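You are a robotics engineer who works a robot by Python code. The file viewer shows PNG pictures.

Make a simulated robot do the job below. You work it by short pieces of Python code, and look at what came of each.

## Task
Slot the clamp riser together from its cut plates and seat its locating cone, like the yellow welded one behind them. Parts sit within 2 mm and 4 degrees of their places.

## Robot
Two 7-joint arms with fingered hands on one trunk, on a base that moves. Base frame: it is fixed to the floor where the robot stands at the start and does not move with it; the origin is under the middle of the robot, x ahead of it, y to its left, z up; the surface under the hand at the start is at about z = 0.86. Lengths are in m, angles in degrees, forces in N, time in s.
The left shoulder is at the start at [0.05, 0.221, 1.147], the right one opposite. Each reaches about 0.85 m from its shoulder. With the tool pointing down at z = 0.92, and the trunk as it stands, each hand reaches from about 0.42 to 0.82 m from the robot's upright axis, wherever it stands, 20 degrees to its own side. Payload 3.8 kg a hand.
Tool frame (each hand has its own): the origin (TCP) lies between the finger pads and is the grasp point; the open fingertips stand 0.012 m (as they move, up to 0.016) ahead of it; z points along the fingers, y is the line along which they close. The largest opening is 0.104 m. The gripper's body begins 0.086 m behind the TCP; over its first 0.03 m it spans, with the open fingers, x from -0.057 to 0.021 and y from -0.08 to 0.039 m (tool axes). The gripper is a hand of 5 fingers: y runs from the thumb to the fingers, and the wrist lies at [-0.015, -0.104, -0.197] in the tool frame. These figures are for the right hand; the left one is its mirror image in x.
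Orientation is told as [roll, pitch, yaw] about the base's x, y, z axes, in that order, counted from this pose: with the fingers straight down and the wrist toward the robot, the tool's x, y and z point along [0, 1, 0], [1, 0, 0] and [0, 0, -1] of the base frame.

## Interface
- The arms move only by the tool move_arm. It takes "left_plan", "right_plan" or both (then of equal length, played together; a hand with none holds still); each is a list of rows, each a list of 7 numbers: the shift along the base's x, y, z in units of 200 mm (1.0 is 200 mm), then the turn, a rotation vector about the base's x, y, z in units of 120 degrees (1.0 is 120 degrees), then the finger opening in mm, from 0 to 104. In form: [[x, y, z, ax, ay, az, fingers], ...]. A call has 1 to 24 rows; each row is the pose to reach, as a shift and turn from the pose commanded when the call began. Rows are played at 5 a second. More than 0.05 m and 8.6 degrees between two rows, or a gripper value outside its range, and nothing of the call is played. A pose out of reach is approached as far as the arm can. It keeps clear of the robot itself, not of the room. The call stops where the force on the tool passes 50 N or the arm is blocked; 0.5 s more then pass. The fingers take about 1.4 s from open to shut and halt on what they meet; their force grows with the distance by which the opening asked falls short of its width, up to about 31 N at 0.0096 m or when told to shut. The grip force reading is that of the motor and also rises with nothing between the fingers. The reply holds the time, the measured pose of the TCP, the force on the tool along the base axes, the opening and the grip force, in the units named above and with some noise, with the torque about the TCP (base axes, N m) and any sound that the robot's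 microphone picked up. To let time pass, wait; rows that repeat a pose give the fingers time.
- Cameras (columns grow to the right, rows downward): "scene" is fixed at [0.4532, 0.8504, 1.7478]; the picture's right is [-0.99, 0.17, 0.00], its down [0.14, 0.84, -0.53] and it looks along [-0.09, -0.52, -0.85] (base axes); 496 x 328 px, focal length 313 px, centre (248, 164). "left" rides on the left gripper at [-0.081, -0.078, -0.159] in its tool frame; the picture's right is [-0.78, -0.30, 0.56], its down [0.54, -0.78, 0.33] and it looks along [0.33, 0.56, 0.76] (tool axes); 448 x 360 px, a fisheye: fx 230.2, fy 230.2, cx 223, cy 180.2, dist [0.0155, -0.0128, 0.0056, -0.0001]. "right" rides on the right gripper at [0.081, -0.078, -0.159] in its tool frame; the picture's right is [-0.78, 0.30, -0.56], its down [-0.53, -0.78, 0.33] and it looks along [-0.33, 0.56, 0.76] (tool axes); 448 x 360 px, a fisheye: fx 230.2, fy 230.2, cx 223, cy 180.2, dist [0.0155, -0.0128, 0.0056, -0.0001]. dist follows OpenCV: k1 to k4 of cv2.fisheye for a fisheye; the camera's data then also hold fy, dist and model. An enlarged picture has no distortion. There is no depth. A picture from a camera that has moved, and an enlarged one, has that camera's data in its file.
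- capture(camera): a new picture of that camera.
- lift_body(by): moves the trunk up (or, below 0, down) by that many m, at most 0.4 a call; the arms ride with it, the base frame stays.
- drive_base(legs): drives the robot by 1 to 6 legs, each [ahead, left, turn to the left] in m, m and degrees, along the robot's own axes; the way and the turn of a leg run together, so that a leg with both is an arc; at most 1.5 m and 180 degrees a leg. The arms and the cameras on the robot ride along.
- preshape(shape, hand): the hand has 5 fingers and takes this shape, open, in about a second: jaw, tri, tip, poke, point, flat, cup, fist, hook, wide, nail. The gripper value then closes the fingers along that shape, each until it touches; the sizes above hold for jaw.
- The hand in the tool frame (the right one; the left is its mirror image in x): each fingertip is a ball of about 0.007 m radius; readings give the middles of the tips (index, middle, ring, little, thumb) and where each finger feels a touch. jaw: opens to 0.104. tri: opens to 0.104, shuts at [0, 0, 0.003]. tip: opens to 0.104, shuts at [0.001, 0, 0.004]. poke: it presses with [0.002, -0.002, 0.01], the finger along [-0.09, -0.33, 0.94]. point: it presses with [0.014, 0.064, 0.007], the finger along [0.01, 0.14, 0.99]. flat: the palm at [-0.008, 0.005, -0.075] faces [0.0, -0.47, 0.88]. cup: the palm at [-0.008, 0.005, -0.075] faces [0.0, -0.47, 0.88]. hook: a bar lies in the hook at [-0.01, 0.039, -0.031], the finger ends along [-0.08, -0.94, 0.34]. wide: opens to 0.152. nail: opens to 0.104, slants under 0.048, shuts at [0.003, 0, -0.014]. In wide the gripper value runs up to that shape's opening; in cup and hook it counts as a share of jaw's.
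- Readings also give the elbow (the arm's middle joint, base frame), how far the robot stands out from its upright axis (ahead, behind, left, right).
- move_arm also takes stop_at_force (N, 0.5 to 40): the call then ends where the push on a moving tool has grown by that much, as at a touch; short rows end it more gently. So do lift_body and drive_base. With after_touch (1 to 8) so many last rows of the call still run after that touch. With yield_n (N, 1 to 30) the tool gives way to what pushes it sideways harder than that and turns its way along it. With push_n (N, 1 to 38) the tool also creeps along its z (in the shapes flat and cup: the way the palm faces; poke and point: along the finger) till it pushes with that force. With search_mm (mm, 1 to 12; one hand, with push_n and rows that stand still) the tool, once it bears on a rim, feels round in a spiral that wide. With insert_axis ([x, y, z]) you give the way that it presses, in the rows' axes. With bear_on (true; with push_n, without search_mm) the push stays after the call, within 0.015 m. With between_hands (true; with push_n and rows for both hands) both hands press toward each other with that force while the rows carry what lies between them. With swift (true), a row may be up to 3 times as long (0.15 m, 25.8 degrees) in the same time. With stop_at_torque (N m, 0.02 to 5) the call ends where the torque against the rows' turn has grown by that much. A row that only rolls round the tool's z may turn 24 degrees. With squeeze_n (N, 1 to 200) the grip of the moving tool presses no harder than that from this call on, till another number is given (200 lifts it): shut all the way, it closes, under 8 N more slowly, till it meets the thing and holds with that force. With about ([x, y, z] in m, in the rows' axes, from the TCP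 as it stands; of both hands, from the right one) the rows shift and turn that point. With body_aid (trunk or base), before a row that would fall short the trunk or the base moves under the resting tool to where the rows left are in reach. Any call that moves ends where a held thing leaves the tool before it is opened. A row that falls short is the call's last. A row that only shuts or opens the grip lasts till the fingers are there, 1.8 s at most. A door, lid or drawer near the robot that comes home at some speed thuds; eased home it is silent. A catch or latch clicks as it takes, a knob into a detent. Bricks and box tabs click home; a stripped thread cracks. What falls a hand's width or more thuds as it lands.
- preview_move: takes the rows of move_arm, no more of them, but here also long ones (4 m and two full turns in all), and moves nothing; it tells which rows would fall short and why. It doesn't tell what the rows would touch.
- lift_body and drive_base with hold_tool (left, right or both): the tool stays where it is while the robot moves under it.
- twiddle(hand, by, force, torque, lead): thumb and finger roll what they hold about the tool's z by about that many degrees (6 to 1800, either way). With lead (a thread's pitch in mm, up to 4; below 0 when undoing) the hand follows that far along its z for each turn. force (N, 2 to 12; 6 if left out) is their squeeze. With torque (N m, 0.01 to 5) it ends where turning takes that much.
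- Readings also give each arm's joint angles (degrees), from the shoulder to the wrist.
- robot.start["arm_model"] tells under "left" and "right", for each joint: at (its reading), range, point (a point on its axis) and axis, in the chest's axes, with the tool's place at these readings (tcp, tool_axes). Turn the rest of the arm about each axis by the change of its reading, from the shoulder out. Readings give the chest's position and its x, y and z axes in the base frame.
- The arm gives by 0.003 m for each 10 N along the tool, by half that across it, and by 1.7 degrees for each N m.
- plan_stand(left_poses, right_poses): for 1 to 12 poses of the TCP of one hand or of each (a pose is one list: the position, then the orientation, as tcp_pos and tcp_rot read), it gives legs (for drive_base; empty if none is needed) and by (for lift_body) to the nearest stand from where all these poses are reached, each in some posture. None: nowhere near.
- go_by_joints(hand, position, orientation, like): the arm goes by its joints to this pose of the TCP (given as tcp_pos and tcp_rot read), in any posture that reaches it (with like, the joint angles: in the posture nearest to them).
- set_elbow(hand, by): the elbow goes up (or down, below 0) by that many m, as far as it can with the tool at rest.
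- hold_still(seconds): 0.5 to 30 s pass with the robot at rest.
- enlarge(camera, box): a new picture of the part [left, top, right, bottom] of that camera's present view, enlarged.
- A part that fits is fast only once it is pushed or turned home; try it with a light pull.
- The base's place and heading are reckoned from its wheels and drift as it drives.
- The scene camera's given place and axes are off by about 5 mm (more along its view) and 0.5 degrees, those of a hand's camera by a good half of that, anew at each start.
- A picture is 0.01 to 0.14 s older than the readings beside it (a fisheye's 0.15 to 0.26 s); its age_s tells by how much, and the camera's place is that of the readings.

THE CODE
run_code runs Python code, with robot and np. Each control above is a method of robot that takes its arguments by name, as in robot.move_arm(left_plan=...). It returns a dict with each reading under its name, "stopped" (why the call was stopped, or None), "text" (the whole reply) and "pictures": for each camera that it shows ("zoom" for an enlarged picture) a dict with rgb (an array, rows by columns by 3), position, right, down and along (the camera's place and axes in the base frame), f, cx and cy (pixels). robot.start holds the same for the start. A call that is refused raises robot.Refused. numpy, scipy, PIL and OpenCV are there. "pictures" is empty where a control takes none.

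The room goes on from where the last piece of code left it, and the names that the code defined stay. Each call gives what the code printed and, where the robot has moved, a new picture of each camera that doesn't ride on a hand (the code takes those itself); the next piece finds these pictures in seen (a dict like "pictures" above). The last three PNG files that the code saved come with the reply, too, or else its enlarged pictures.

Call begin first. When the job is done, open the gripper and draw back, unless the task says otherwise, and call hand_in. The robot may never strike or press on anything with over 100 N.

Request:
begin()

```text
The code runs in /workdir/runs/start0.
t: 0.0
left_tcp_pos: [0.3365, 0.4562, 1.1154]
left_tcp_rot: [0.0, 0.0, 0.1]
left_ft_force: [0.5, 0.0, 0.3]
left_ft_torque: [-0.03, 0.02, 0.02]
left_finger_gap: 0.1037
left_gripper_force: 0.0
left_shape: jaw
left_fingertips: [[-0.0066, 0.0573, 0.0029], [0.0108, 0.0587, 0.0041], [0.0277, 0.0602, -0.0005], [0.0429, 0.0573, -0.019], [-0.0005, -0.0585, 0.0018]]
left_joint angles: [-6.3, 65.2, 65.3, 122.5, 82.9, -107.5, 10.0]
left_elbow: [0.0382, 0.496, 1.0484]
right_tcp_pos: [0.4656, 0.0408, 1.0921]
right_tcp_rot: [-0.1, 0.0, 0.0]
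right_ft_force: [0.5, -0.4, 0.6]
right_ft_torque: [0.02, -0.04, 0.02]
right_finger_gap: 0.1035
right_gripper_force: 0.1
right_shape: jaw
right_fingertips: [[0.0062, 0.0573, 0.003], [-0.0105, 0.0585, 0.004], [-0.0281, 0.0585, 0.0], [-0.0437, 0.0571, -0.019], [0.0002, -0.0591, 0.0016]]
right_joint angles: [97.4, 15.8, -65.6, 106.0, -123.2, 109.3, -103.6]
right_elbow: [0.3409, -0.2736, 1.1591]
trunk travel left (down, up): [-0.225, 0.231]
robot x, y, heading: [-0.0011, -0.0008, 0.1]
stands out: [0.542, 0.316, 0.559, 0.337]
chest position: [0.0111, 0.0014, 1.1519]
chest axes: [[0.99, 0.0, -0.141], [0.0, 1.0, -0.0001], [0.141, 0.0001, 0.99]]
at 0 s; pictures: scene
```

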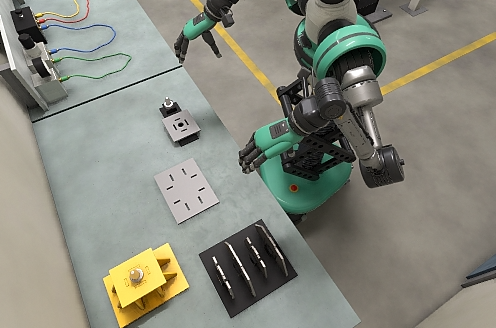

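```python
print(robot.start.keys())
print({k:v for k,v in robot.start['pictures']['scene'].items() if k!='rgb'})
from PIL import Image
def save(p,name):
    Image.fromarray(p['rgb']).save(name)
r=robot.enlarge(camera='scene',box=[90,225,200,328]); save(r['pictures']['zoom'],'a.png'); print(r['text'])
print({k:v for k,v in r['pictures']['zoom'].items() if k!='rgb'}, r['pictures']['zoom']['rgb'].shape)
r=robot.enlarge(camera='scene',box=[190,210,305,325]); save(r['pictures']['zoom'],'b.png')
r=robot.enlarge(camera='scene',box=[130,85,240,230]); save(r['pictures']['zoom'],'c.png')
print(robot.start['arm_model'])
```

```text
dict_keys(['stopped', 'text', 't', 'left_tcp_pos', 'left_tcp_rot', 'left_ft_force', 'left_ft_torque', 'left_finger_gap', 'left_gripper_force', 'left_shape', 'left_fingertips', 'left_joint angles', 'left_elbow', 'right_tcp_pos', 'right_tcp_rot', 'right_ft_force', 'right_ft_torque', 'right_finger_gap', 'right_gripper_force', 'right_shape', 'right_fingertips', 'right_joint angles', 'right_elbow', 'trunk travel left (down, up)', 'robot x, y, heading', 'stands out', 'chest position', 'chest axes', 'pictures', 'arm_model'])
{'position': array([0.4532, 0.8504, 1.7478]), 'right': array([-0.9857,  0.1687,  0.    ]), 'down': array([ 0.1433,  0.8374, -0.5274]), 'along': array([-0.089 , -0.5199, -0.8496]), 'f': 313.1, 'cx': 248.0, 'cy': 164.0, 'age_s': 0.12}
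3.18 times; it has an f, cx and cy of its own
{'position': array([0.4532, 0.8504, 1.7478]), 'right': array([-0.9857,  0.1687,  0.    ]), 'down': array([ 0.1433,  0.8374, -0.5274]), 'along': array([-0.089 , -0.5199, -0.8496]), 'f': 997.2, 'cx': 576.0, 'cy': -194.3, 'age_s': 0.12} (328, 496, 3)
{'left': {'at': [-6.26, 65.19, 65.34, 122.53, 82.86, -107.48, 10.04], 'range': [[-66.0, 170.0], [-23.0, 147.0], [-147.0, 147.0], [2.0, 144.0], [-164.0, 164.0], [-115.0, 115.0], [-172.0, 172.0]], 'point': [[0.0397, 0.1519, 0.0003], [0.0397, 0.221, 0.0003], [0.0357, 0.3005, -0.0363], [0.0413, 0.4973, -0.0986], [0.0954, 0.5085, -0.0046], [0.1958, 0.4713, 0.1911], [0.2347, 0.4713, 0.1523]], 'axis': [[0.0, -1.0, -0.0001], [0.9941, 0.0, -0.1088], [0.0457, -0.9077, 0.4171], [0.8622, -0.175, -0.4754], [-0.4499, 0.1667, -0.8774], [-0.1238, -0.9846, -0.1236], [-0.7085, 0.0006, 0.7057]], 'slides': [False, False, False, False, False, False, False], 'tcp': [0.327, 0.4562, 0.0105], 'tool_axes': [[0.0008, 1.0, 0.0], [0.99, -0.0008, 0.1411], [0.1411, -0.0001, -0.99]]}, 'right': {'at': [97.41, 15.84, -65.59, 106.03, -123.18, 109.31, -103.57], 'range': [[-66.0, 170.0], [-23.0, 147.0], [-147.0, 147.0], [2.0, 144.0], [-164.0, 164.0], [-115.0, 115.0], [-172.0, 172.0]], 'point': [[0.0397, -0.1522, 0.0002], [0.0397, -0.2212, 0.0002], [0.1233, -0.2452, 0.0111], [0.324, -0.2751, 0.0496], [0.3445, -0.1794, 0.0977], [0.3272, 0.0252, 0.1848], [0.3661, 0.0252, 0.146]], 'axis': [[0.0, -1.0, -0.0001], [0.1292, 0.0001, -0.9916], [0.9539, -0.273, 0.1243], [-0.2296, -0.3977, 0.8883], [-0.0779, 0.9173, 0.3905], [-0.6864, 0.2348, -0.6883], [0.7081, 0.0002, -0.7061]], 'slides': [False, False, False, False, False, False, False], 'tcp': [0.4583, 0.0402, 0.0042], 'tool_axes': [[-0.0001, 1.0, 0.0002], [0.9901, 0.0001, 0.1406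], [0.1406, 0.0002, -0.9901]]}}
at 0 s; pictures: a.png, b.png, c.png
```

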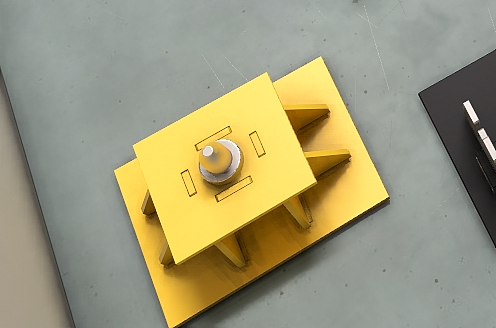

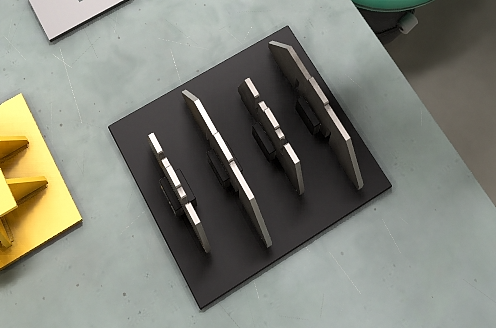

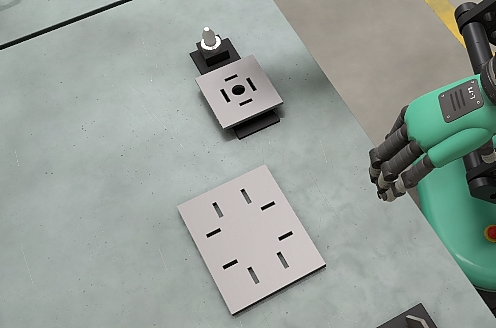

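```python
import cv2, pickle
from scipy.spatial.transform import Rotation as Rot
def ray(p,u,v):
    x=(u-p['cx'])/p['f']; y=(v-p['cy'])/p.get('fy',p['f'])
    if p.get('dist') is not None:
        K=np.array([[p['f'],0,p['cx']],[0,p.get('fy',p['f']),p['cy']],[0,0,1.]])
        x,y=cv2.fisheye.undistortPoints(np.array([[[u,v]]],float),K,np.array(p['dist'],float))[0,0]
    d=x*np.array(p['right'])+y*np.array(p['down'])+np.array(p['along'])
    return d/np.linalg.norm(d)
def onz(p,u,v,z):
    d=ray(p,u,v); o=np.array(p['position']); return o+d*(z-o[2])/d[2]
def proj(p,X):
    X=np.atleast_2d(X)-np.array(p['position'])
    c=np.stack([X@np.array(p['right']),X@np.array(p['down']),X@np.array(p['along'])],1)
    if p.get('dist') is not None:
        r=np.hypot(c[:,0],c[:,1]); th=np.arctan2(r,c[:,2]); k=p['dist']
        td=th*(1+k[0]*th**2+k[1]*th**4+k[2]*th**6+k[3]*th**8)
        return np.stack([p['cx']+p['f']*td*c[:,0]/r,p['cy']+p.get('fy',p['f'])*td*c[:,1]/r],1)
    return np.stack([p['cx']+p['f']*c[:,0]/c[:,2],p['cy']+p.get('fy',p['f'])*c[:,1]/c[:,2]],1)
np.set_printoptions(precision=4,suppress=True,linewidth=160)
S=robot.start['pictures']['scene']
for n,uv in dict(edge1=(181,67),edge2=(360,320),b1=(154,177),b2=(192,158),b3=(219,203),b4=(179,224),r1=(199,254),r2=(261,219),r3=(298,276),r4=(231,318),y1=(102,278),y2=(168,242),y3=(189,287),y4=(120,327),top=(181,127),cone=(168,108)).items():
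    print(n,onz(S,*uv,0.86))
for c in ['left','right']:
    r=robot.capture(camera=c); p=r['pictures'][c]; save(p,c+'.png'); print({k:v for k,v in p.items() if k!='rgb'})
```

```text
edge1 [ 0.5535 -0.2046  0.86  ]
edge2 [0.1577 0.8166 0.86  ]
b1 [0.6701 0.3046 0.86  ]
b2 [0.5426 0.2517 0.86  ]
b3 [0.4727 0.4321 0.86  ]
b4 [0.5986 0.48   0.86  ]
r1 [0.5476 0.5794 0.86  ]
r2 [0.3545 0.5057 0.86  ]
r3 [0.2863 0.685  0.86  ]
r4 [0.4812 0.7566 0.86  ]
y1 [0.8136 0.6001 0.86  ]
y2 [0.6329 0.5297 0.86  ]
y3 [0.5818 0.6633 0.86  ]
y4 [0.7601 0.7296 0.86  ]
top [0.5716 0.1118 0.86  ]
cone [0.6145 0.0125 0.86  ]
{'position': array([0.2595, 0.3749, 1.2768]), 'right': array([-0.2968, -0.7754, -0.5574]), 'down': array([-0.7765,  0.5357, -0.3318]), 'along': array([ 0.5558,  0.3344, -0.7611]), 'f': 230.2, 'cx': 223.0, 'cy': 180.2, 'fy': 230.2, 'dist': array([ 0.0155, -0.0128,  0.0056, -0.0001]), 'model': 'fisheye', 'age_s': 0.231}
{'position': array([0.3887, 0.1199, 1.2517]), 'right': array([ 0.2969, -0.7762,  0.5563]), 'down': array([-0.7774, -0.5348, -0.3313]), 'along': array([ 0.5546, -0.3342, -0.7621]), 'f': 230.2, 'cx': 223.0, 'cy': 180.2, 'fy': 230.2, 'dist': array([ 0.0155, -0.0128,  0.0056, -0.0001]), 'model': 'fisheye', 'age_s': 0.208}
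at 0 s; pictures: left.png, right.png
```

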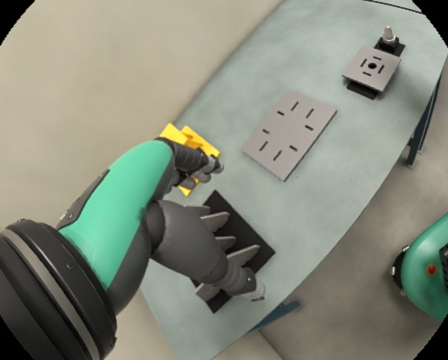

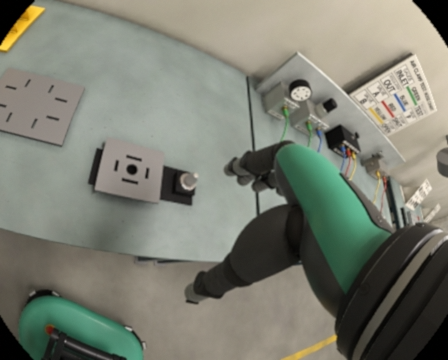

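```python
Z={}
def zoom(cam,box,name):
    r=robot.enlarge(camera=cam,box=[int(b) for b in box]); p=r['pictures']['zoom']; Z[name]=p
    im=Image.fromarray(p['rgb']); im=im.resize((im.width*2,im.height*2),Image.BICUBIC); im.save(name+'.png'); return p
zoom('scene',[195,245,278,300],'a')
zoom('scene',[225,220,308,285],'b')
zoom('left',[170,220,290,320],'c')
```

```text
at 0 s; pictures: a.png, b.png, c.png
```

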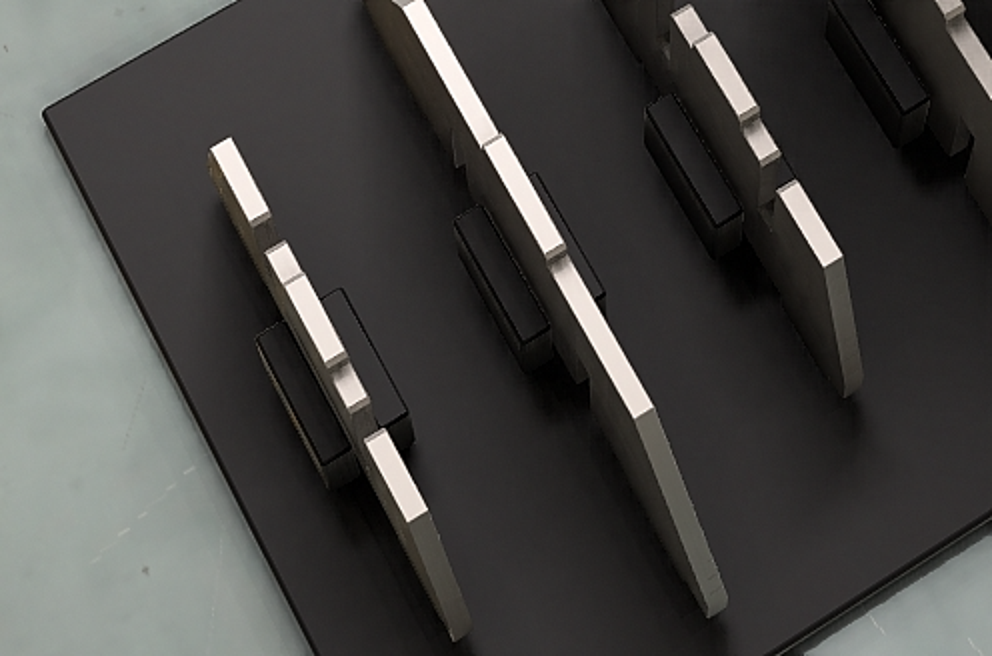

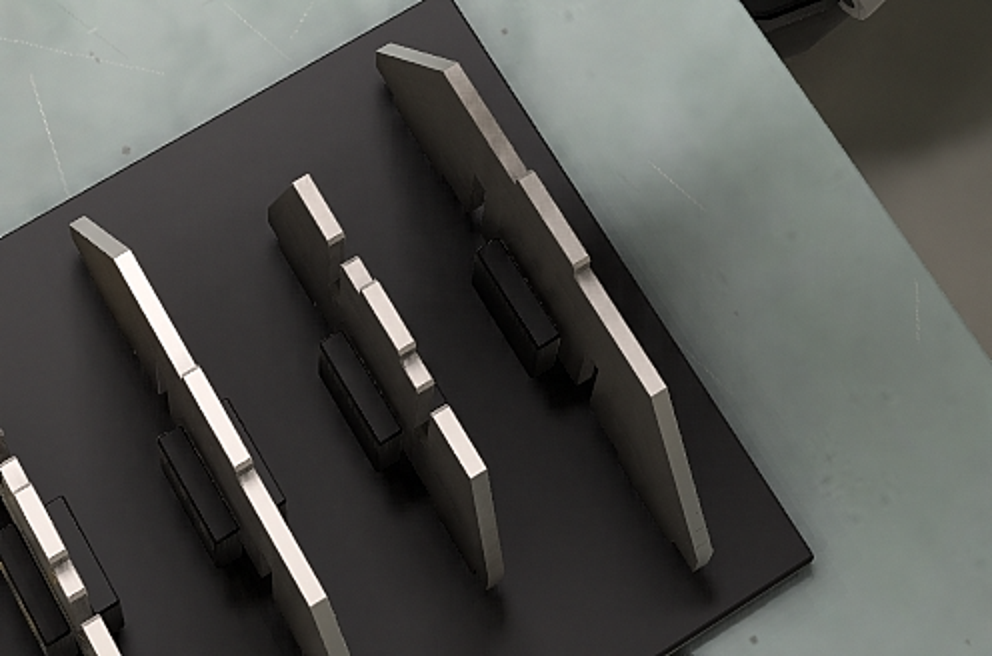

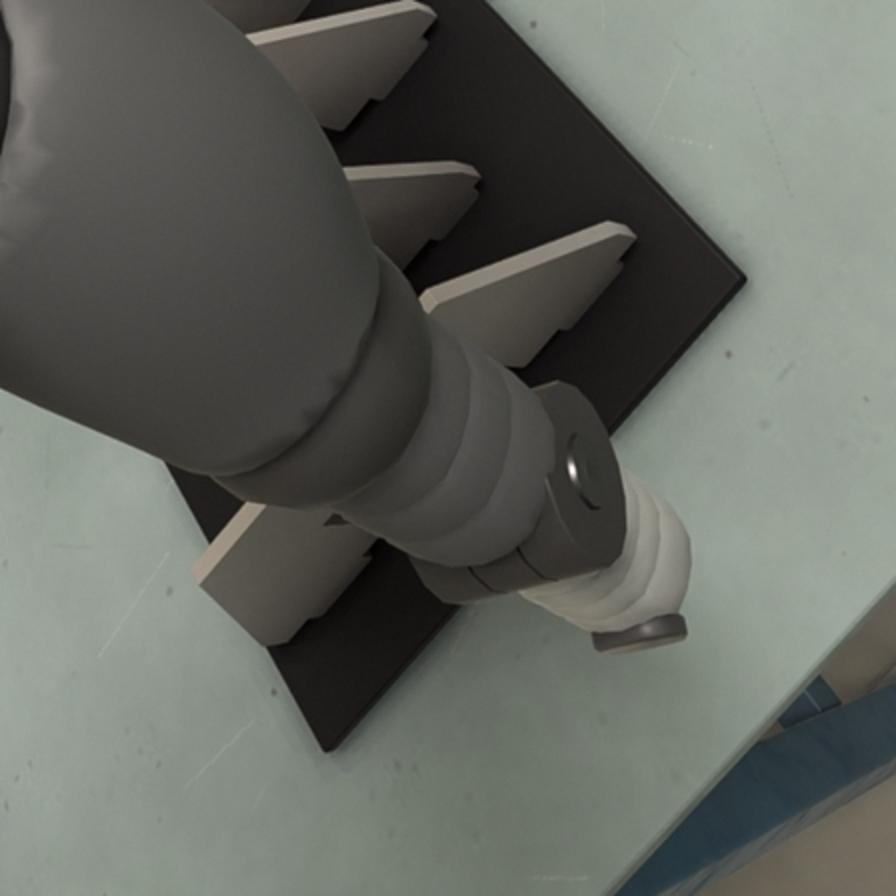

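```python
zoom('scene',[98,240,194,328],'d')
zoom('scene',[140,156,235,226],'e')
zoom('right',[85,125,205,220],'f')
```

```text
at 0 s; pictures: d.png, e.png, f.png
```

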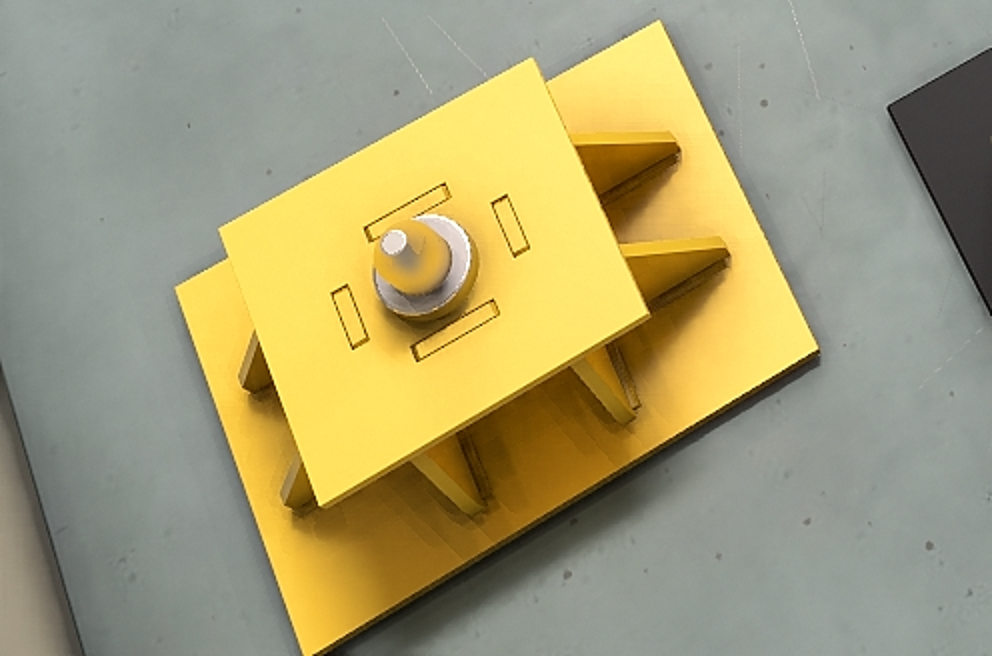

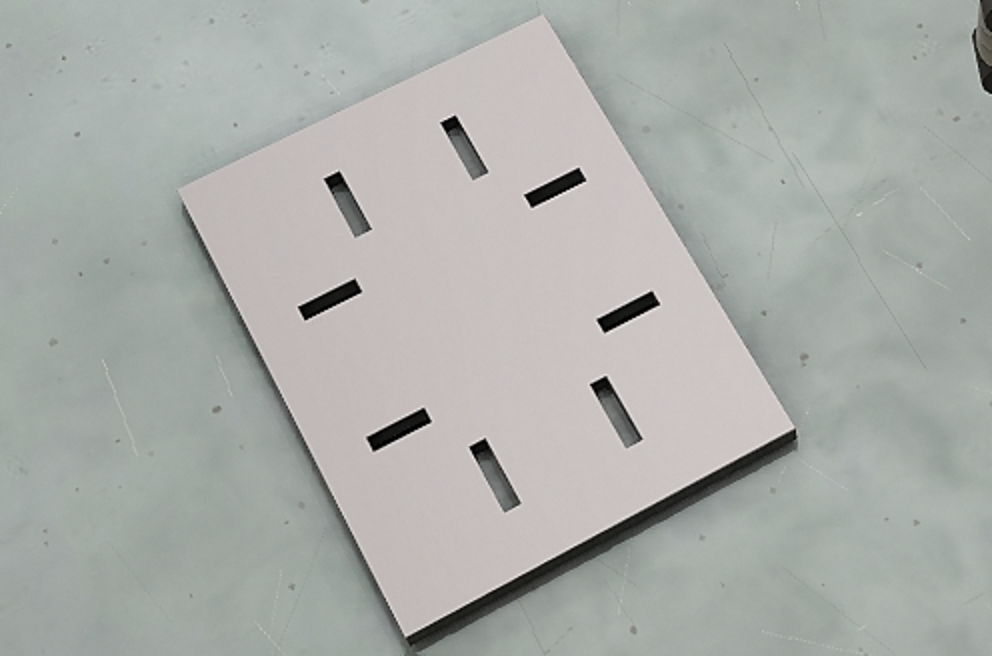

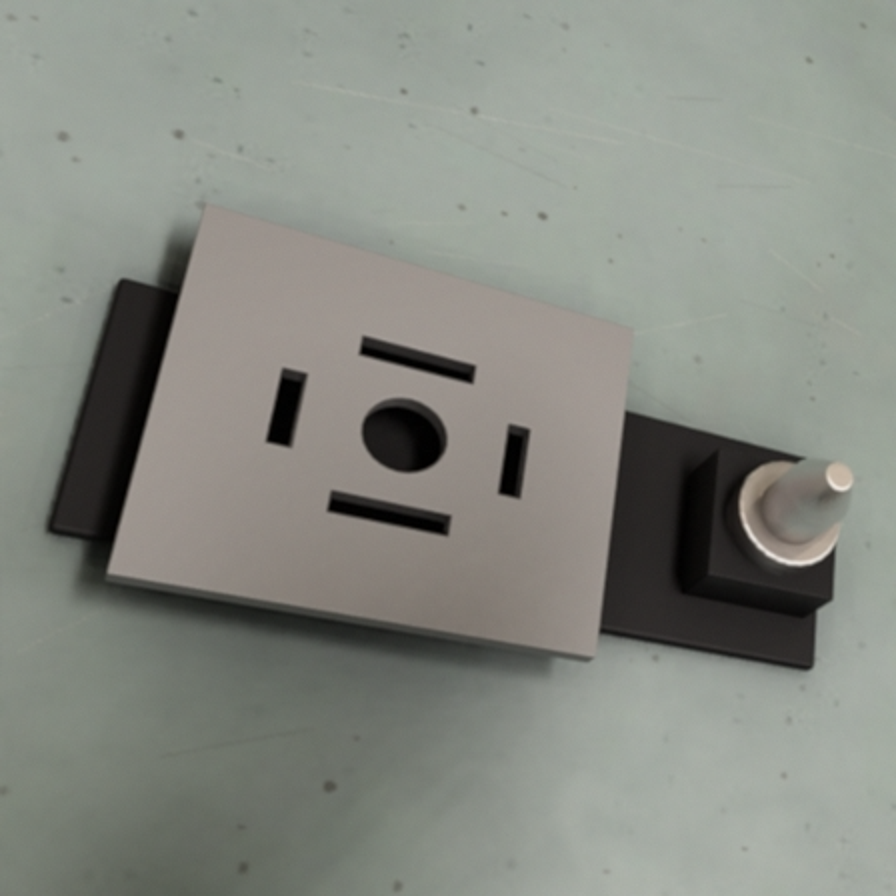

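```python
R0=np.array([[0,1,0],[1,0,0],[0,0,-1.]]).T
def Rm(rpy): return Rot.from_euler('xyz',rpy,degrees=True).as_matrix()@R0
def rpy(R): return Rot.from_matrix(R@R0.T).as_euler('xyz',degrees=True)
ST=dict(robot.start)
GR={'left':104,'right':104}
def upd(r):
    for k,v in r.items():
        if k not in('pictures',): ST[k]=v
    return r
def pose(h): return np.array(ST[h+'_tcp_pos'],float),Rm(ST[h+'_tcp_rot'])
def brief(h):
    print(h,'t',ST['t'],'pos',ST[h+'_tcp_pos'],'rot',ST[h+'_tcp_rot'],'F',ST[h+'_ft_force'],'T',ST[h+'_ft_torque'],'gap',ST[h+'_finger_gap'],'gf',ST[h+'_gripper_force'],'stopped',ST.get('stopped'))
def rows_to(h,pos,R,g=None,step=0.04,astep=7,n=None):
    p0,Ra=pose(h); d=np.array(pos)-p0; rv=Rot.from_matrix(R@Ra.T).as_rotvec(degrees=True)
    if n is None: n=max(1,int(np.ceil(np.linalg.norm(d)/step)),int(np.ceil(np.linalg.norm(rv)/astep)))
    g=GR[h] if g is None else g
    return [list(d*(i+1)/n/0.2)+list(rv*(i+1)/n/120)+[g] for i in range(n)]
def goto(h,pos,R=None,g=None,step=0.04,astep=7,quiet=False,**kw):
    if R is None: R=pose(h)[1]
    R=np.array(R,float)
    if R.shape==(3,): R=Rm(R)
    if g is not None: GR[h]=g
    while True:
        rows=rows_to(h,pos,R,None,step,astep)
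        r=upd(robot.move_arm(**{h+'_plan':rows[:24]},**kw))
        if len(rows)<=24 or r['stopped']: break
    if not quiet: brief(h)
    return r
def prev(h,pos,R):
    R=np.array(R,float)
    if R.shape==(3,): R=Rm(R)
    rows=rows_to(h,pos,R)
    if len(rows)>24: rows=rows_to(h,pos,R,n=24)
    return robot.preview_move(**{h+'_plan':rows})['text']
for nm,p,o in [('rack near',[0.35,0.6,0.93],[0,0,21]),('rack far',[0.49,0.66,0.93],[0,0,21]),('base',[0.571,0.367,0.93],[0,0,21]),('base-69',[0.571,0.367,0.93],[0,0,-69]),('base111',[0.571,0.367,0.93],[0,0,111]),('top',[0.57,0.15,0.9],[0,0,21]),('cone',[0.61,0.05,0.92],[0,0,21])]:
    print(nm,prev('left',p,o))
for nm,p,o in [('base',[0.571,0.367,0.93],[0,0,21]),('base111',[0.571,0.367,0.93],[0,0,111]),('top',[0.57,0.15,0.9],[0,0,21]),('cone',[0.61,0.05,0.92],[0,0,21])]:
    print('R',nm,prev('right',p,o))
```

```text
rack near every row is in reach
left fingertips at the last pose, as now bent (base frame): [[0.406, 0.615, 0.928], [0.401, 0.631, 0.927], [0.396, 0.648, 0.931], [0.388, 0.661, 0.95], [0.295, 0.579, 0.929]]
rack far every row is in reach
left fingertips at the last pose, as now bent (base frame): [[0.546, 0.675, 0.928], [0.541, 0.691, 0.927], [0.536, 0.708, 0.931], [0.528, 0.721, 0.95], [0.435, 0.639, 0.929]]
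base every row is in reach
left fingertips at the last pose, as now bent (base frame): [[0.627, 0.382, 0.928], [0.622, 0.398, 0.927], [0.617, 0.415, 0.931], [0.609, 0.428, 0.95], [0.516, 0.346, 0.929]]
base-69 every row is in reach
left fingertips at the last pose, as now bent (base frame): [[0.586, 0.311, 0.928], [0.602, 0.316, 0.927], [0.618, 0.321, 0.931], [0.631, 0.329, 0.95], [0.55, 0.422, 0.929]]
base111 every row is in reach
left fingertips at the last pose, as now bent (base frame): [[0.556, 0.424, 0.928], [0.539, 0.418, 0.927], [0.523, 0.413, 0.931], [0.51, 0.405, 0.95], [0.592, 0.312, 0.929]]
top every row is in reach
left fingertips at the last pose, as now bent (base frame): [[0.626, 0.165, 0.898], [0.621, 0.181, 0.897], [0.616, 0.198, 0.901], [0.608, 0.211, 0.92], [0.515, 0.129, 0.899]]
cone left hand would fall short: row 13, 14 (row 13: the arm would meet the other arm; short by 0.035 m and 1.0 degrees; the last pose is in reach with the trunk moved by 0.05 m; with body_aid the robot looks for a place from which the rows are in reach)
left fingertips at the last pose, as now bent (base frame): [[0.666, 0.065, 0.918], [0.661, 0.081, 0.917], [0.656, 0.098, 0.921], [0.648, 0.111, 0.94], [0.555, 0.029, 0.919]]
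R base right hand would fall short: row 7, 8, 9, 10 (row 7: joint 2 at its end (1 is at the shoulder); short by 0.006 m and 0.0 degrees; no clear posture reaches the last pose from here; it does with the base 0.141 m ahead and 0.141 to the left; with body_aid the robot looks for a place from which the rows are in reach)
right fingertips at the last pose, as now bent (base frame): [[0.623, 0.393, 0.927], [0.63, 0.377, 0.926], [0.636, 0.362, 0.93], [0.639, 0.347, 0.949], [0.516, 0.345, 0.928]]
R base111 right hand would fall short: row 9, 10, 11, 12, 13, 14, 15, 16 (row 9: joint 7 at its end (1 is at the shoulder); short by 0.003 m and 1.0 degrees; no clear posture reaches the last pose from here; it does with the base 0.141 m ahead and 0.141 to the left; with body_aid the robot looks for a place from which the rows are in reach)
right fingertips at the last pose, as now bent (base frame): [[0.544, 0.419, 0.927], [0.56, 0.426, 0.926], [0.576, 0.432, 0.93], [0.591, 0.435, 0.949], [0.592, 0.312, 0.928]]
R top every row is in reach
right fingertips at the last pose, as now bent (base frame): [[0.622, 0.176, 0.897], [0.629, 0.16, 0.896], [0.635, 0.145, 0.9], [0.638, 0.13, 0.919], [0.515, 0.128, 0.898]]
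R cone every row is in reach
right fingertips at the last pose, as now bent (base frame): [[0.662, 0.076, 0.917], [0.669, 0.06, 0.916], [0.675, 0.045, 0.92], [0.678, 0.03, 0.939], [0.555, 0.028, 0.918]]
at 0 s; pictures: scene
```

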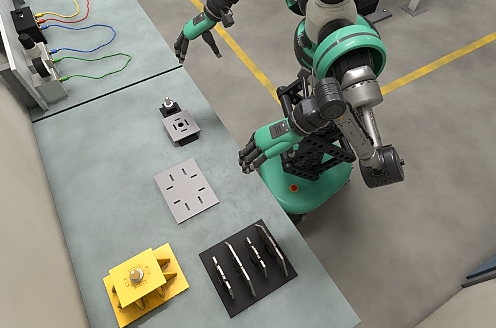

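```python
TH=np.radians(21.2); U=np.array([np.cos(TH),np.sin(TH),0]); V=np.array([-np.sin(TH),np.cos(TH),0]); ZZ=np.array([0,0,1.])
BC=np.array([0.571,0.367,0.868])
def shot(cam,pts=None,margin=4,name=None,scale=2):
    """full capture then enlarge round 3D points"""
    r=upd(robot.capture(camera=cam)); p=r['pictures'][cam]
    if pts is not None:
        uv=proj(p,np.array(pts)); H,W=p['rgb'].shape[:2]
        b=[max(0,uv[:,0].min()-margin),max(0,uv[:,1].min()-margin),min(W,uv[:,0].max()+margin),min(H,uv[:,1].max()+margin)]
        r=upd(robot.enlarge(camera=cam,box=[int(round(x)) for x in b])); p=r['pictures']['zoom']
    p=dict(p); p['cam']=cam
    if cam!='scene': p['tcp']=pose(cam)
    if name:
        im=Image.fromarray(p['rgb']); im=im.resize((int(im.width*scale),int(im.height*scale)),Image.BICUBIC); im.save(name+'.png'); Z[name]=p
    return p
def boxpts(c,a,b,h=0): return np.array([c+i*a*U+j*b*V+k*h*ZZ for i in(-1,1) for j in(-1,1) for k in (0,1)])
goto('left',BC+0.06*V-0.03*U+[0,0,0.17],[0,0,21])
robot.hold_still(seconds=0.5)
shot('left',None,name='a')
p=shot('left',boxpts(BC,0.07,0.095),name='b'); print({k:v for k,v in p.items() if k!='rgb'},p['rgb'].shape)
print(ST['left_joint angles'],ST['chest position'],ST['robot x, y, heading'])
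```

```text
left t 1.9 pos [0.5212, 0.4114, 1.0363] rot [0.0, 0.1, 20.9] F [-0.5, 0.3, 0.4] T [-0.01, -0.02, -0.01] gap 0.1037 gf 0.1 stopped None
{'position': array([0.4781, 0.3085, 1.1969]), 'right': array([ 0.    , -0.8306, -0.557 ]), 'down': array([-0.9164,  0.2229, -0.3325]), 'along': array([ 0.4003,  0.5104, -0.7611]), 'f': 469.7, 'cx': -41.4, 'cy': 143.3, 'age_s': 0.235, 'cam': 'left', 'tcp': (array([0.5212, 0.4114, 1.0363]), array([[-0.3567,  0.9342, -0.0016],
       [ 0.9342,  0.3567, -0.0006],
       [ 0.    , -0.0017, -1.    ]]))} (448, 448, 3)
[-19.8, 103.0, 36.4, 108.0, 75.5, -68.8, 50.7] [0.0113, 0.0002, 1.1494] [-0.0011, -0.0008, 0.1]
at 2 s; pictures: scene, a.png, b.png
```

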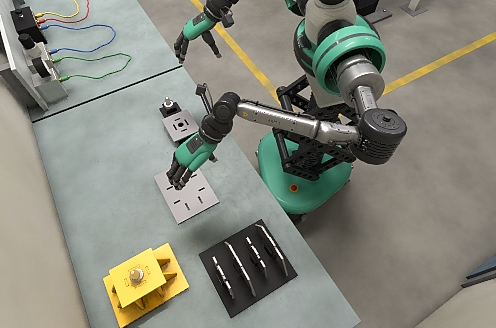

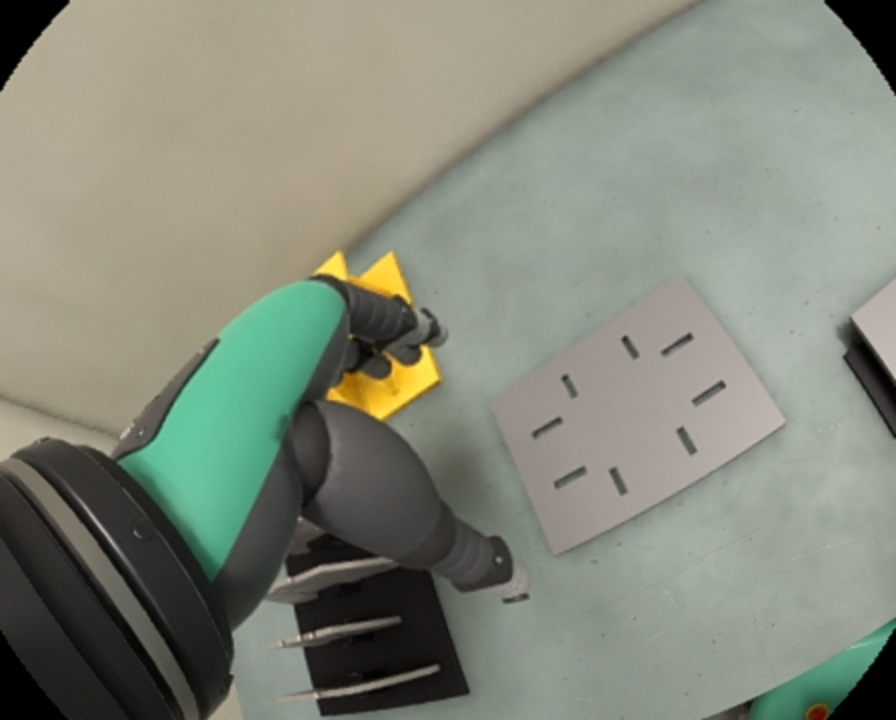

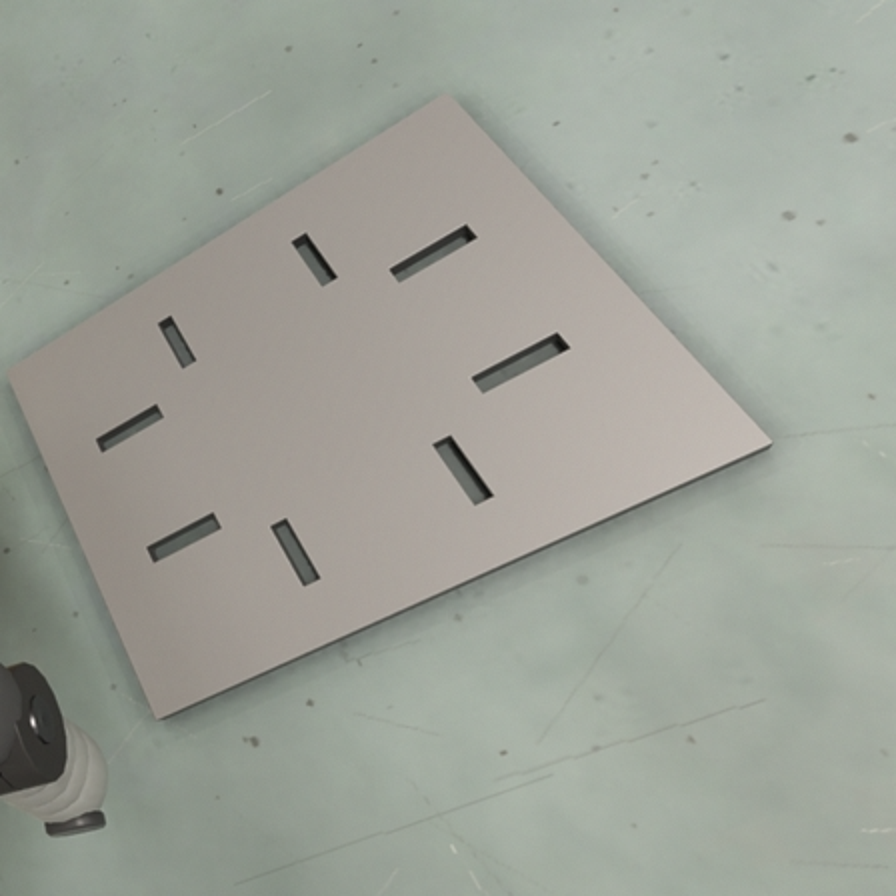

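```python
CAL=[p]
CL=np.array([-0.081,-0.078,-0.159])
def viewpose(target,o,dist,dirtool=(-0.1,0.35,0.93)):
    R=Rm(o); d=np.array(dirtool); d=d/np.linalg.norm(d)
    return target-R@(CL+d*dist)
views=[([0,0,21],0.27,(-0.1,0.35,0.93)),([0,-20,21],0.30,(-0.1,0.4,0.9)),([0,0,55],0.29,(-0.05,0.45,0.9)),([15,0,0],0.30,(-0.1,0.35,0.93)),([0,0,-25],0.28,(-0.1,0.35,0.93)),([0,0,-69],0.28,(-0.1,0.35,0.93)),([0,-15,-69],0.36,(-0.1,0.6,0.8)),([-15,0,-40],0.38,(-0.2,0.2,0.93)),([0,0,0],0.40,(0,0.5,0.85))]
for o,d,dt in views:
    P=viewpose(BC,o,d,dt); print(o,P,prev('left',P,o).split('\n')[0])
```

```text
[0, 0, 21] [0.5168 0.4619 0.9604] every row is in reach
[0, -20, 21] [0.4569 0.4424 0.9601] every row is in reach
[0, 0, 55] [0.4633 0.3795 0.9681] every row is in reach
[15, 0, 0] [0.5439 0.4431 1.013 ] every row is in reach
[0, 0, -25] [0.5988 0.4743 0.9697] every row is in reach
[0, 0, -69] [0.6656 0.4249 0.9697] left hand would fall short: row 11, 12, 13 (row 11: joint 1, 5 at its end (1 is at the shoulder); short by 0.003 m and 1.0 degrees; no clear posture reaches the last pose from here; it does with the base 0.071 m ahead and 0.071 to the left; it does with the tool turned by [11.0, -28.0, 0.0] degrees about the base axes; with body_aid the robot looks for a place from which the rows are in reach)
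[0, -15, -69] [0.6208 0.5632 0.9558] left hand would fall short: row 10, 11, 12, 13 (row 10: joint 1, 5 at its end (1 is at the shoulder); short by 0.013 m and 5.0 degrees; no clear posture reaches the last pose from here; it does with the base 0.141 m ahead and 0.141 to the left; with body_aid the robot looks for a place from which the rows are in reach)
[-15, 0, -40] [0.7037 0.5255 1.0244] left hand would fall short: row 6, 7, 8, 9 (row 6: joint 1 at its end (1 is at the shoulder); short by 0.005 m and 1.0 degrees; no clear posture reaches the last pose from here; it does with the base 0.141 m ahead and 0.141 to the left; with body_aid the robot looks for a place from which the rows are in reach)
[0, 0, 0] [0.4462 0.448  1.0538] every row is in reach
at 2 s; pictures: scene
```

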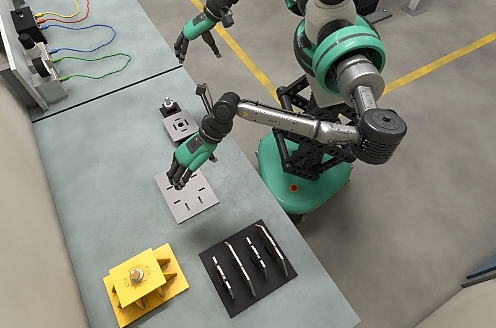

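```python
views=[([0,0,21],0.295,(-0.1,0.35,0.93)),([0,-20,21],0.33,(-0.1,0.4,0.9)),([0,0,55],0.31,(-0.05,0.45,0.9)),([15,0,0],0.30,(-0.1,0.35,0.93)),([0,0,-25],0.30,(-0.1,0.35,0.93)),([0,10,-45],0.32,(-0.05,0.5,0.85)),([-15,0,0],0.36,(-0.1,0.45,0.9)),([0,0,0],0.40,(0,0.5,0.85))]
for o,d,dt in views:
    P=viewpose(BC,o,d,dt); t=prev('left',P,o).split('\n')[0]
    if P[2]<0.98 or 'every row' not in t: print('skip',o,P,t); continue
    goto('left',P,o); upd(robot.hold_still(seconds=0.5))
    CAL.append(shot('left',boxpts(BC,0.07,0.095)))
def sheet(ps,name,cols=3,s=1):
    ims=[p['rgb'] if isinstance(p,dict) else p for p in ps]; h=max(i.shape[0] for i in ims); w=max(i.shape[1] for i in ims)
    rows=(len(ims)+cols-1)//cols; A=np.zeros((rows*h,cols*w,3),np.uint8)
    for k,i in enumerate(ims): A[(k//cols)*h:(k//cols)*h+i.shape[0],(k%cols)*w:(k%cols)*w+i.shape[1]]=i
    im=Image.fromarray(A)
    if s!=1: im=im.resize((int(im.width*s),int(im.height*s)),Image.BICUBIC)
    im.save(name+'.png')
sheet(CAL,'a')
```

```text
left t 3.3 pos [0.5083, 0.4616, 0.9853] rot [-0.1, 0.0, 20.9] F [-0.5, -0.3, 0.8] T [-0.03, -0.02, -0.02] gap 0.1037 gf 0.0 stopped None
left t 4.9 pos [0.4366, 0.4389, 0.9815] rot [-0.2, -20.3, 20.9] F [-0.4, 1.1, -0.6] T [0.03, -0.03, 0.01] gap 0.1037 gf 0.1 stopped None
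left t 7.1 pos [0.4562, 0.3715, 0.9868] rot [0.2, 0.0, 55.1] F [0.0, -0.2, 0.5] T [0.0, 0.02, 0.01] gap 0.1037 gf 0.0 stopped None
left t 10.1 pos [0.5454, 0.4433, 1.0126] rot [14.8, -0.2, 0.1] F [0.3, 0.2, -1.1] T [0.01, -0.04, 0.0] gap 0.1037 gf 0.0 stopped None
left t 12.2 pos [0.5917, 0.4791, 0.9897] rot [-0.1, 0.4, -25.0] F [-1.1, 0.8, -1.3] T [0.0, -0.01, -0.02] gap 0.1037 gf 0.0 stopped None
left t 13.9 pos [0.595, 0.4808, 0.9964] rot [0.0, 9.7, -45.3] F [0.3, -0.5, -0.1] T [0.0, 0.03, 0.02] gap 0.1037 gf 0.1 stopped None
left t 16.5 pos [0.4905, 0.5208, 0.9962] rot [-14.7, 0.1, 0.4] F [-0.8, -1.2, -0.8] T [0.02, -0.04, 0.0] gap 0.1037 gf 0.1 stopped None
left t 18.1 pos [0.4441, 0.4494, 1.0517] rot [0.0, -0.3, 0.2] F [-0.6, 0.0, -0.5] T [-0.04, -0.03, -0.02] gap 0.1037 gf 0.2 stopped None
at 19 s; pictures: scene, a.png
```

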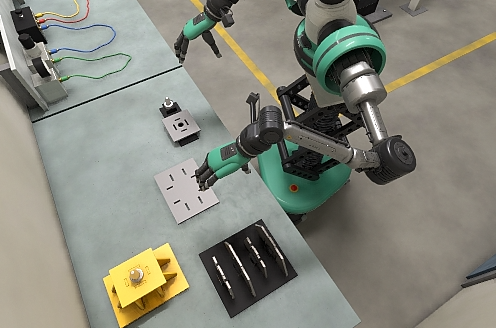

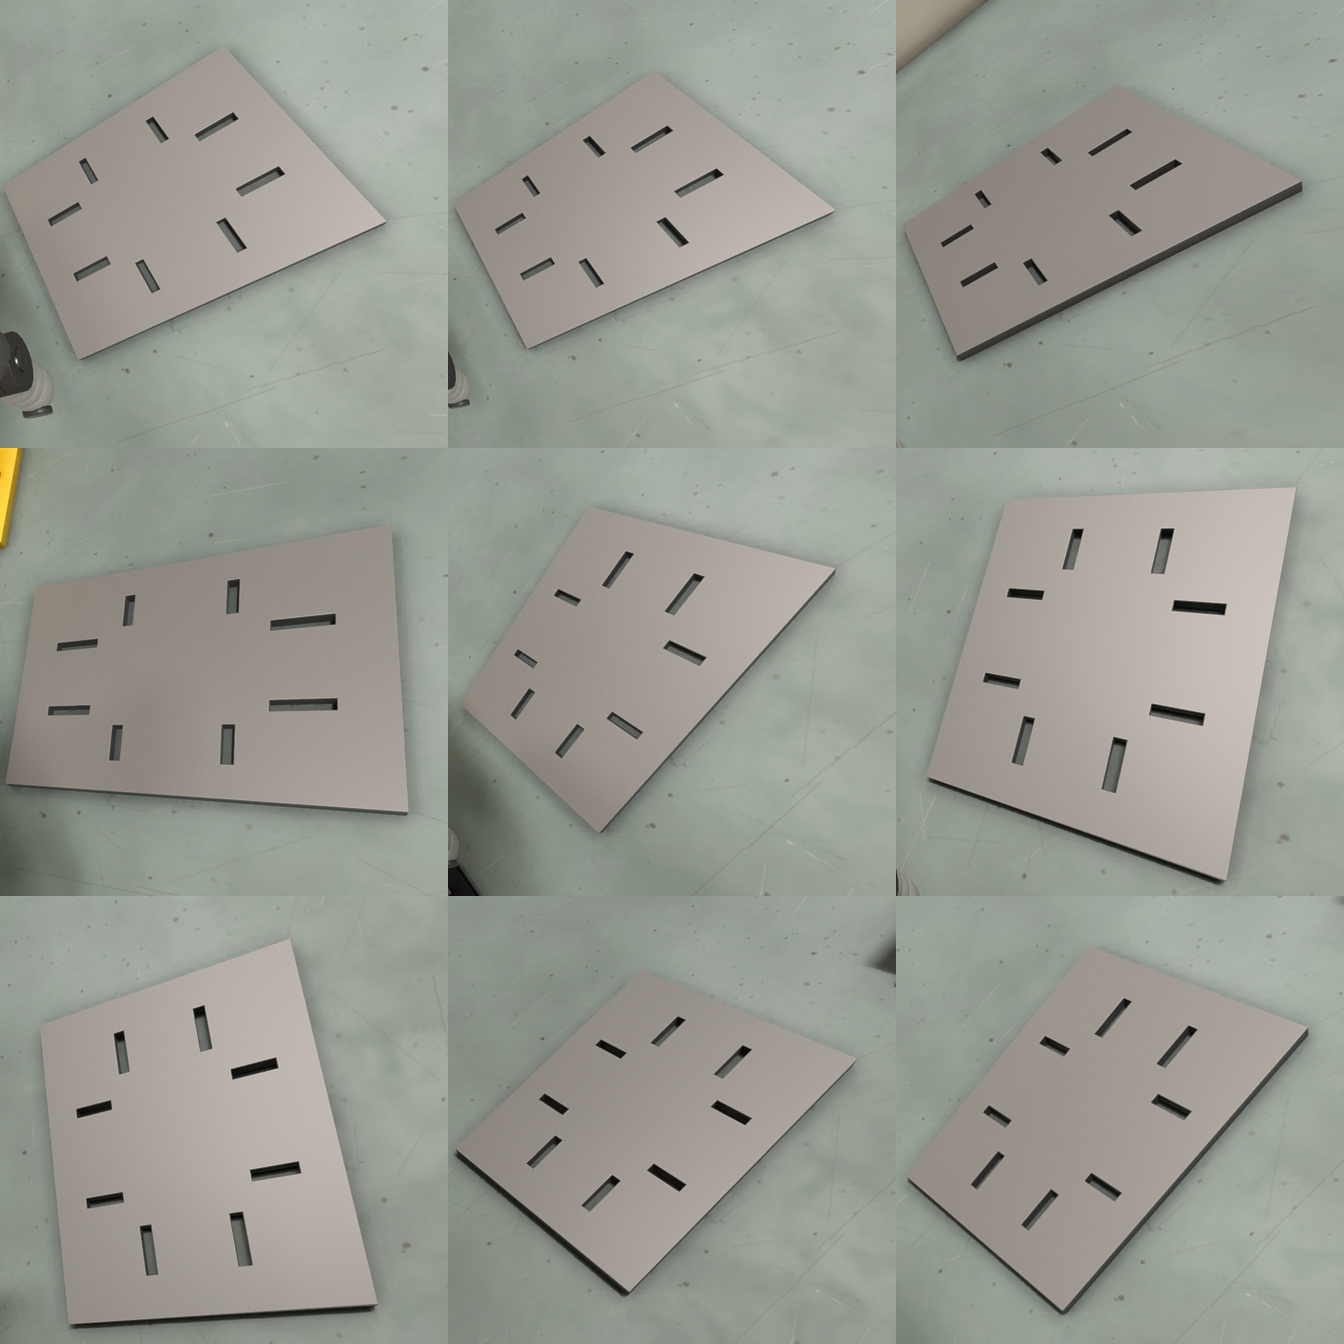

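```python
from scipy.optimize import least_squares
from scipy.ndimage import map_coordinates, gaussian_filter
def rect(p,o,e1,e2,a,b,res=0.0002,gray=False):
    # picture of the plane o+e1*x+e2*y ; x to the right, y up
    xs=np.arange(-a,a+1e-9,res); ys=np.arange(b,-b-1e-9,-res)
    X,Y=np.meshgrid(xs,ys); P=o+X[...,None]*e1+Y[...,None]*e2
    uv=proj(p,P.reshape(-1,3)).reshape(X.shape+(2,)).astype(np.float32)-0.5
    return cv2.remap(p['rgb'],uv[...,0],uv[...,1],cv2.INTER_CUBIC)
CALS=CAL+[dict(Z['e'],cam='scene')]
RI=[rect(p,BC,-V,U,0.11,0.085,0.0004) for p in CALS]
sheet(RI,'a',cols=3)
pickle.dump(CALS,open('cal.pkl','wb'))
```

```text
at 19 s; pictures: a.png
```

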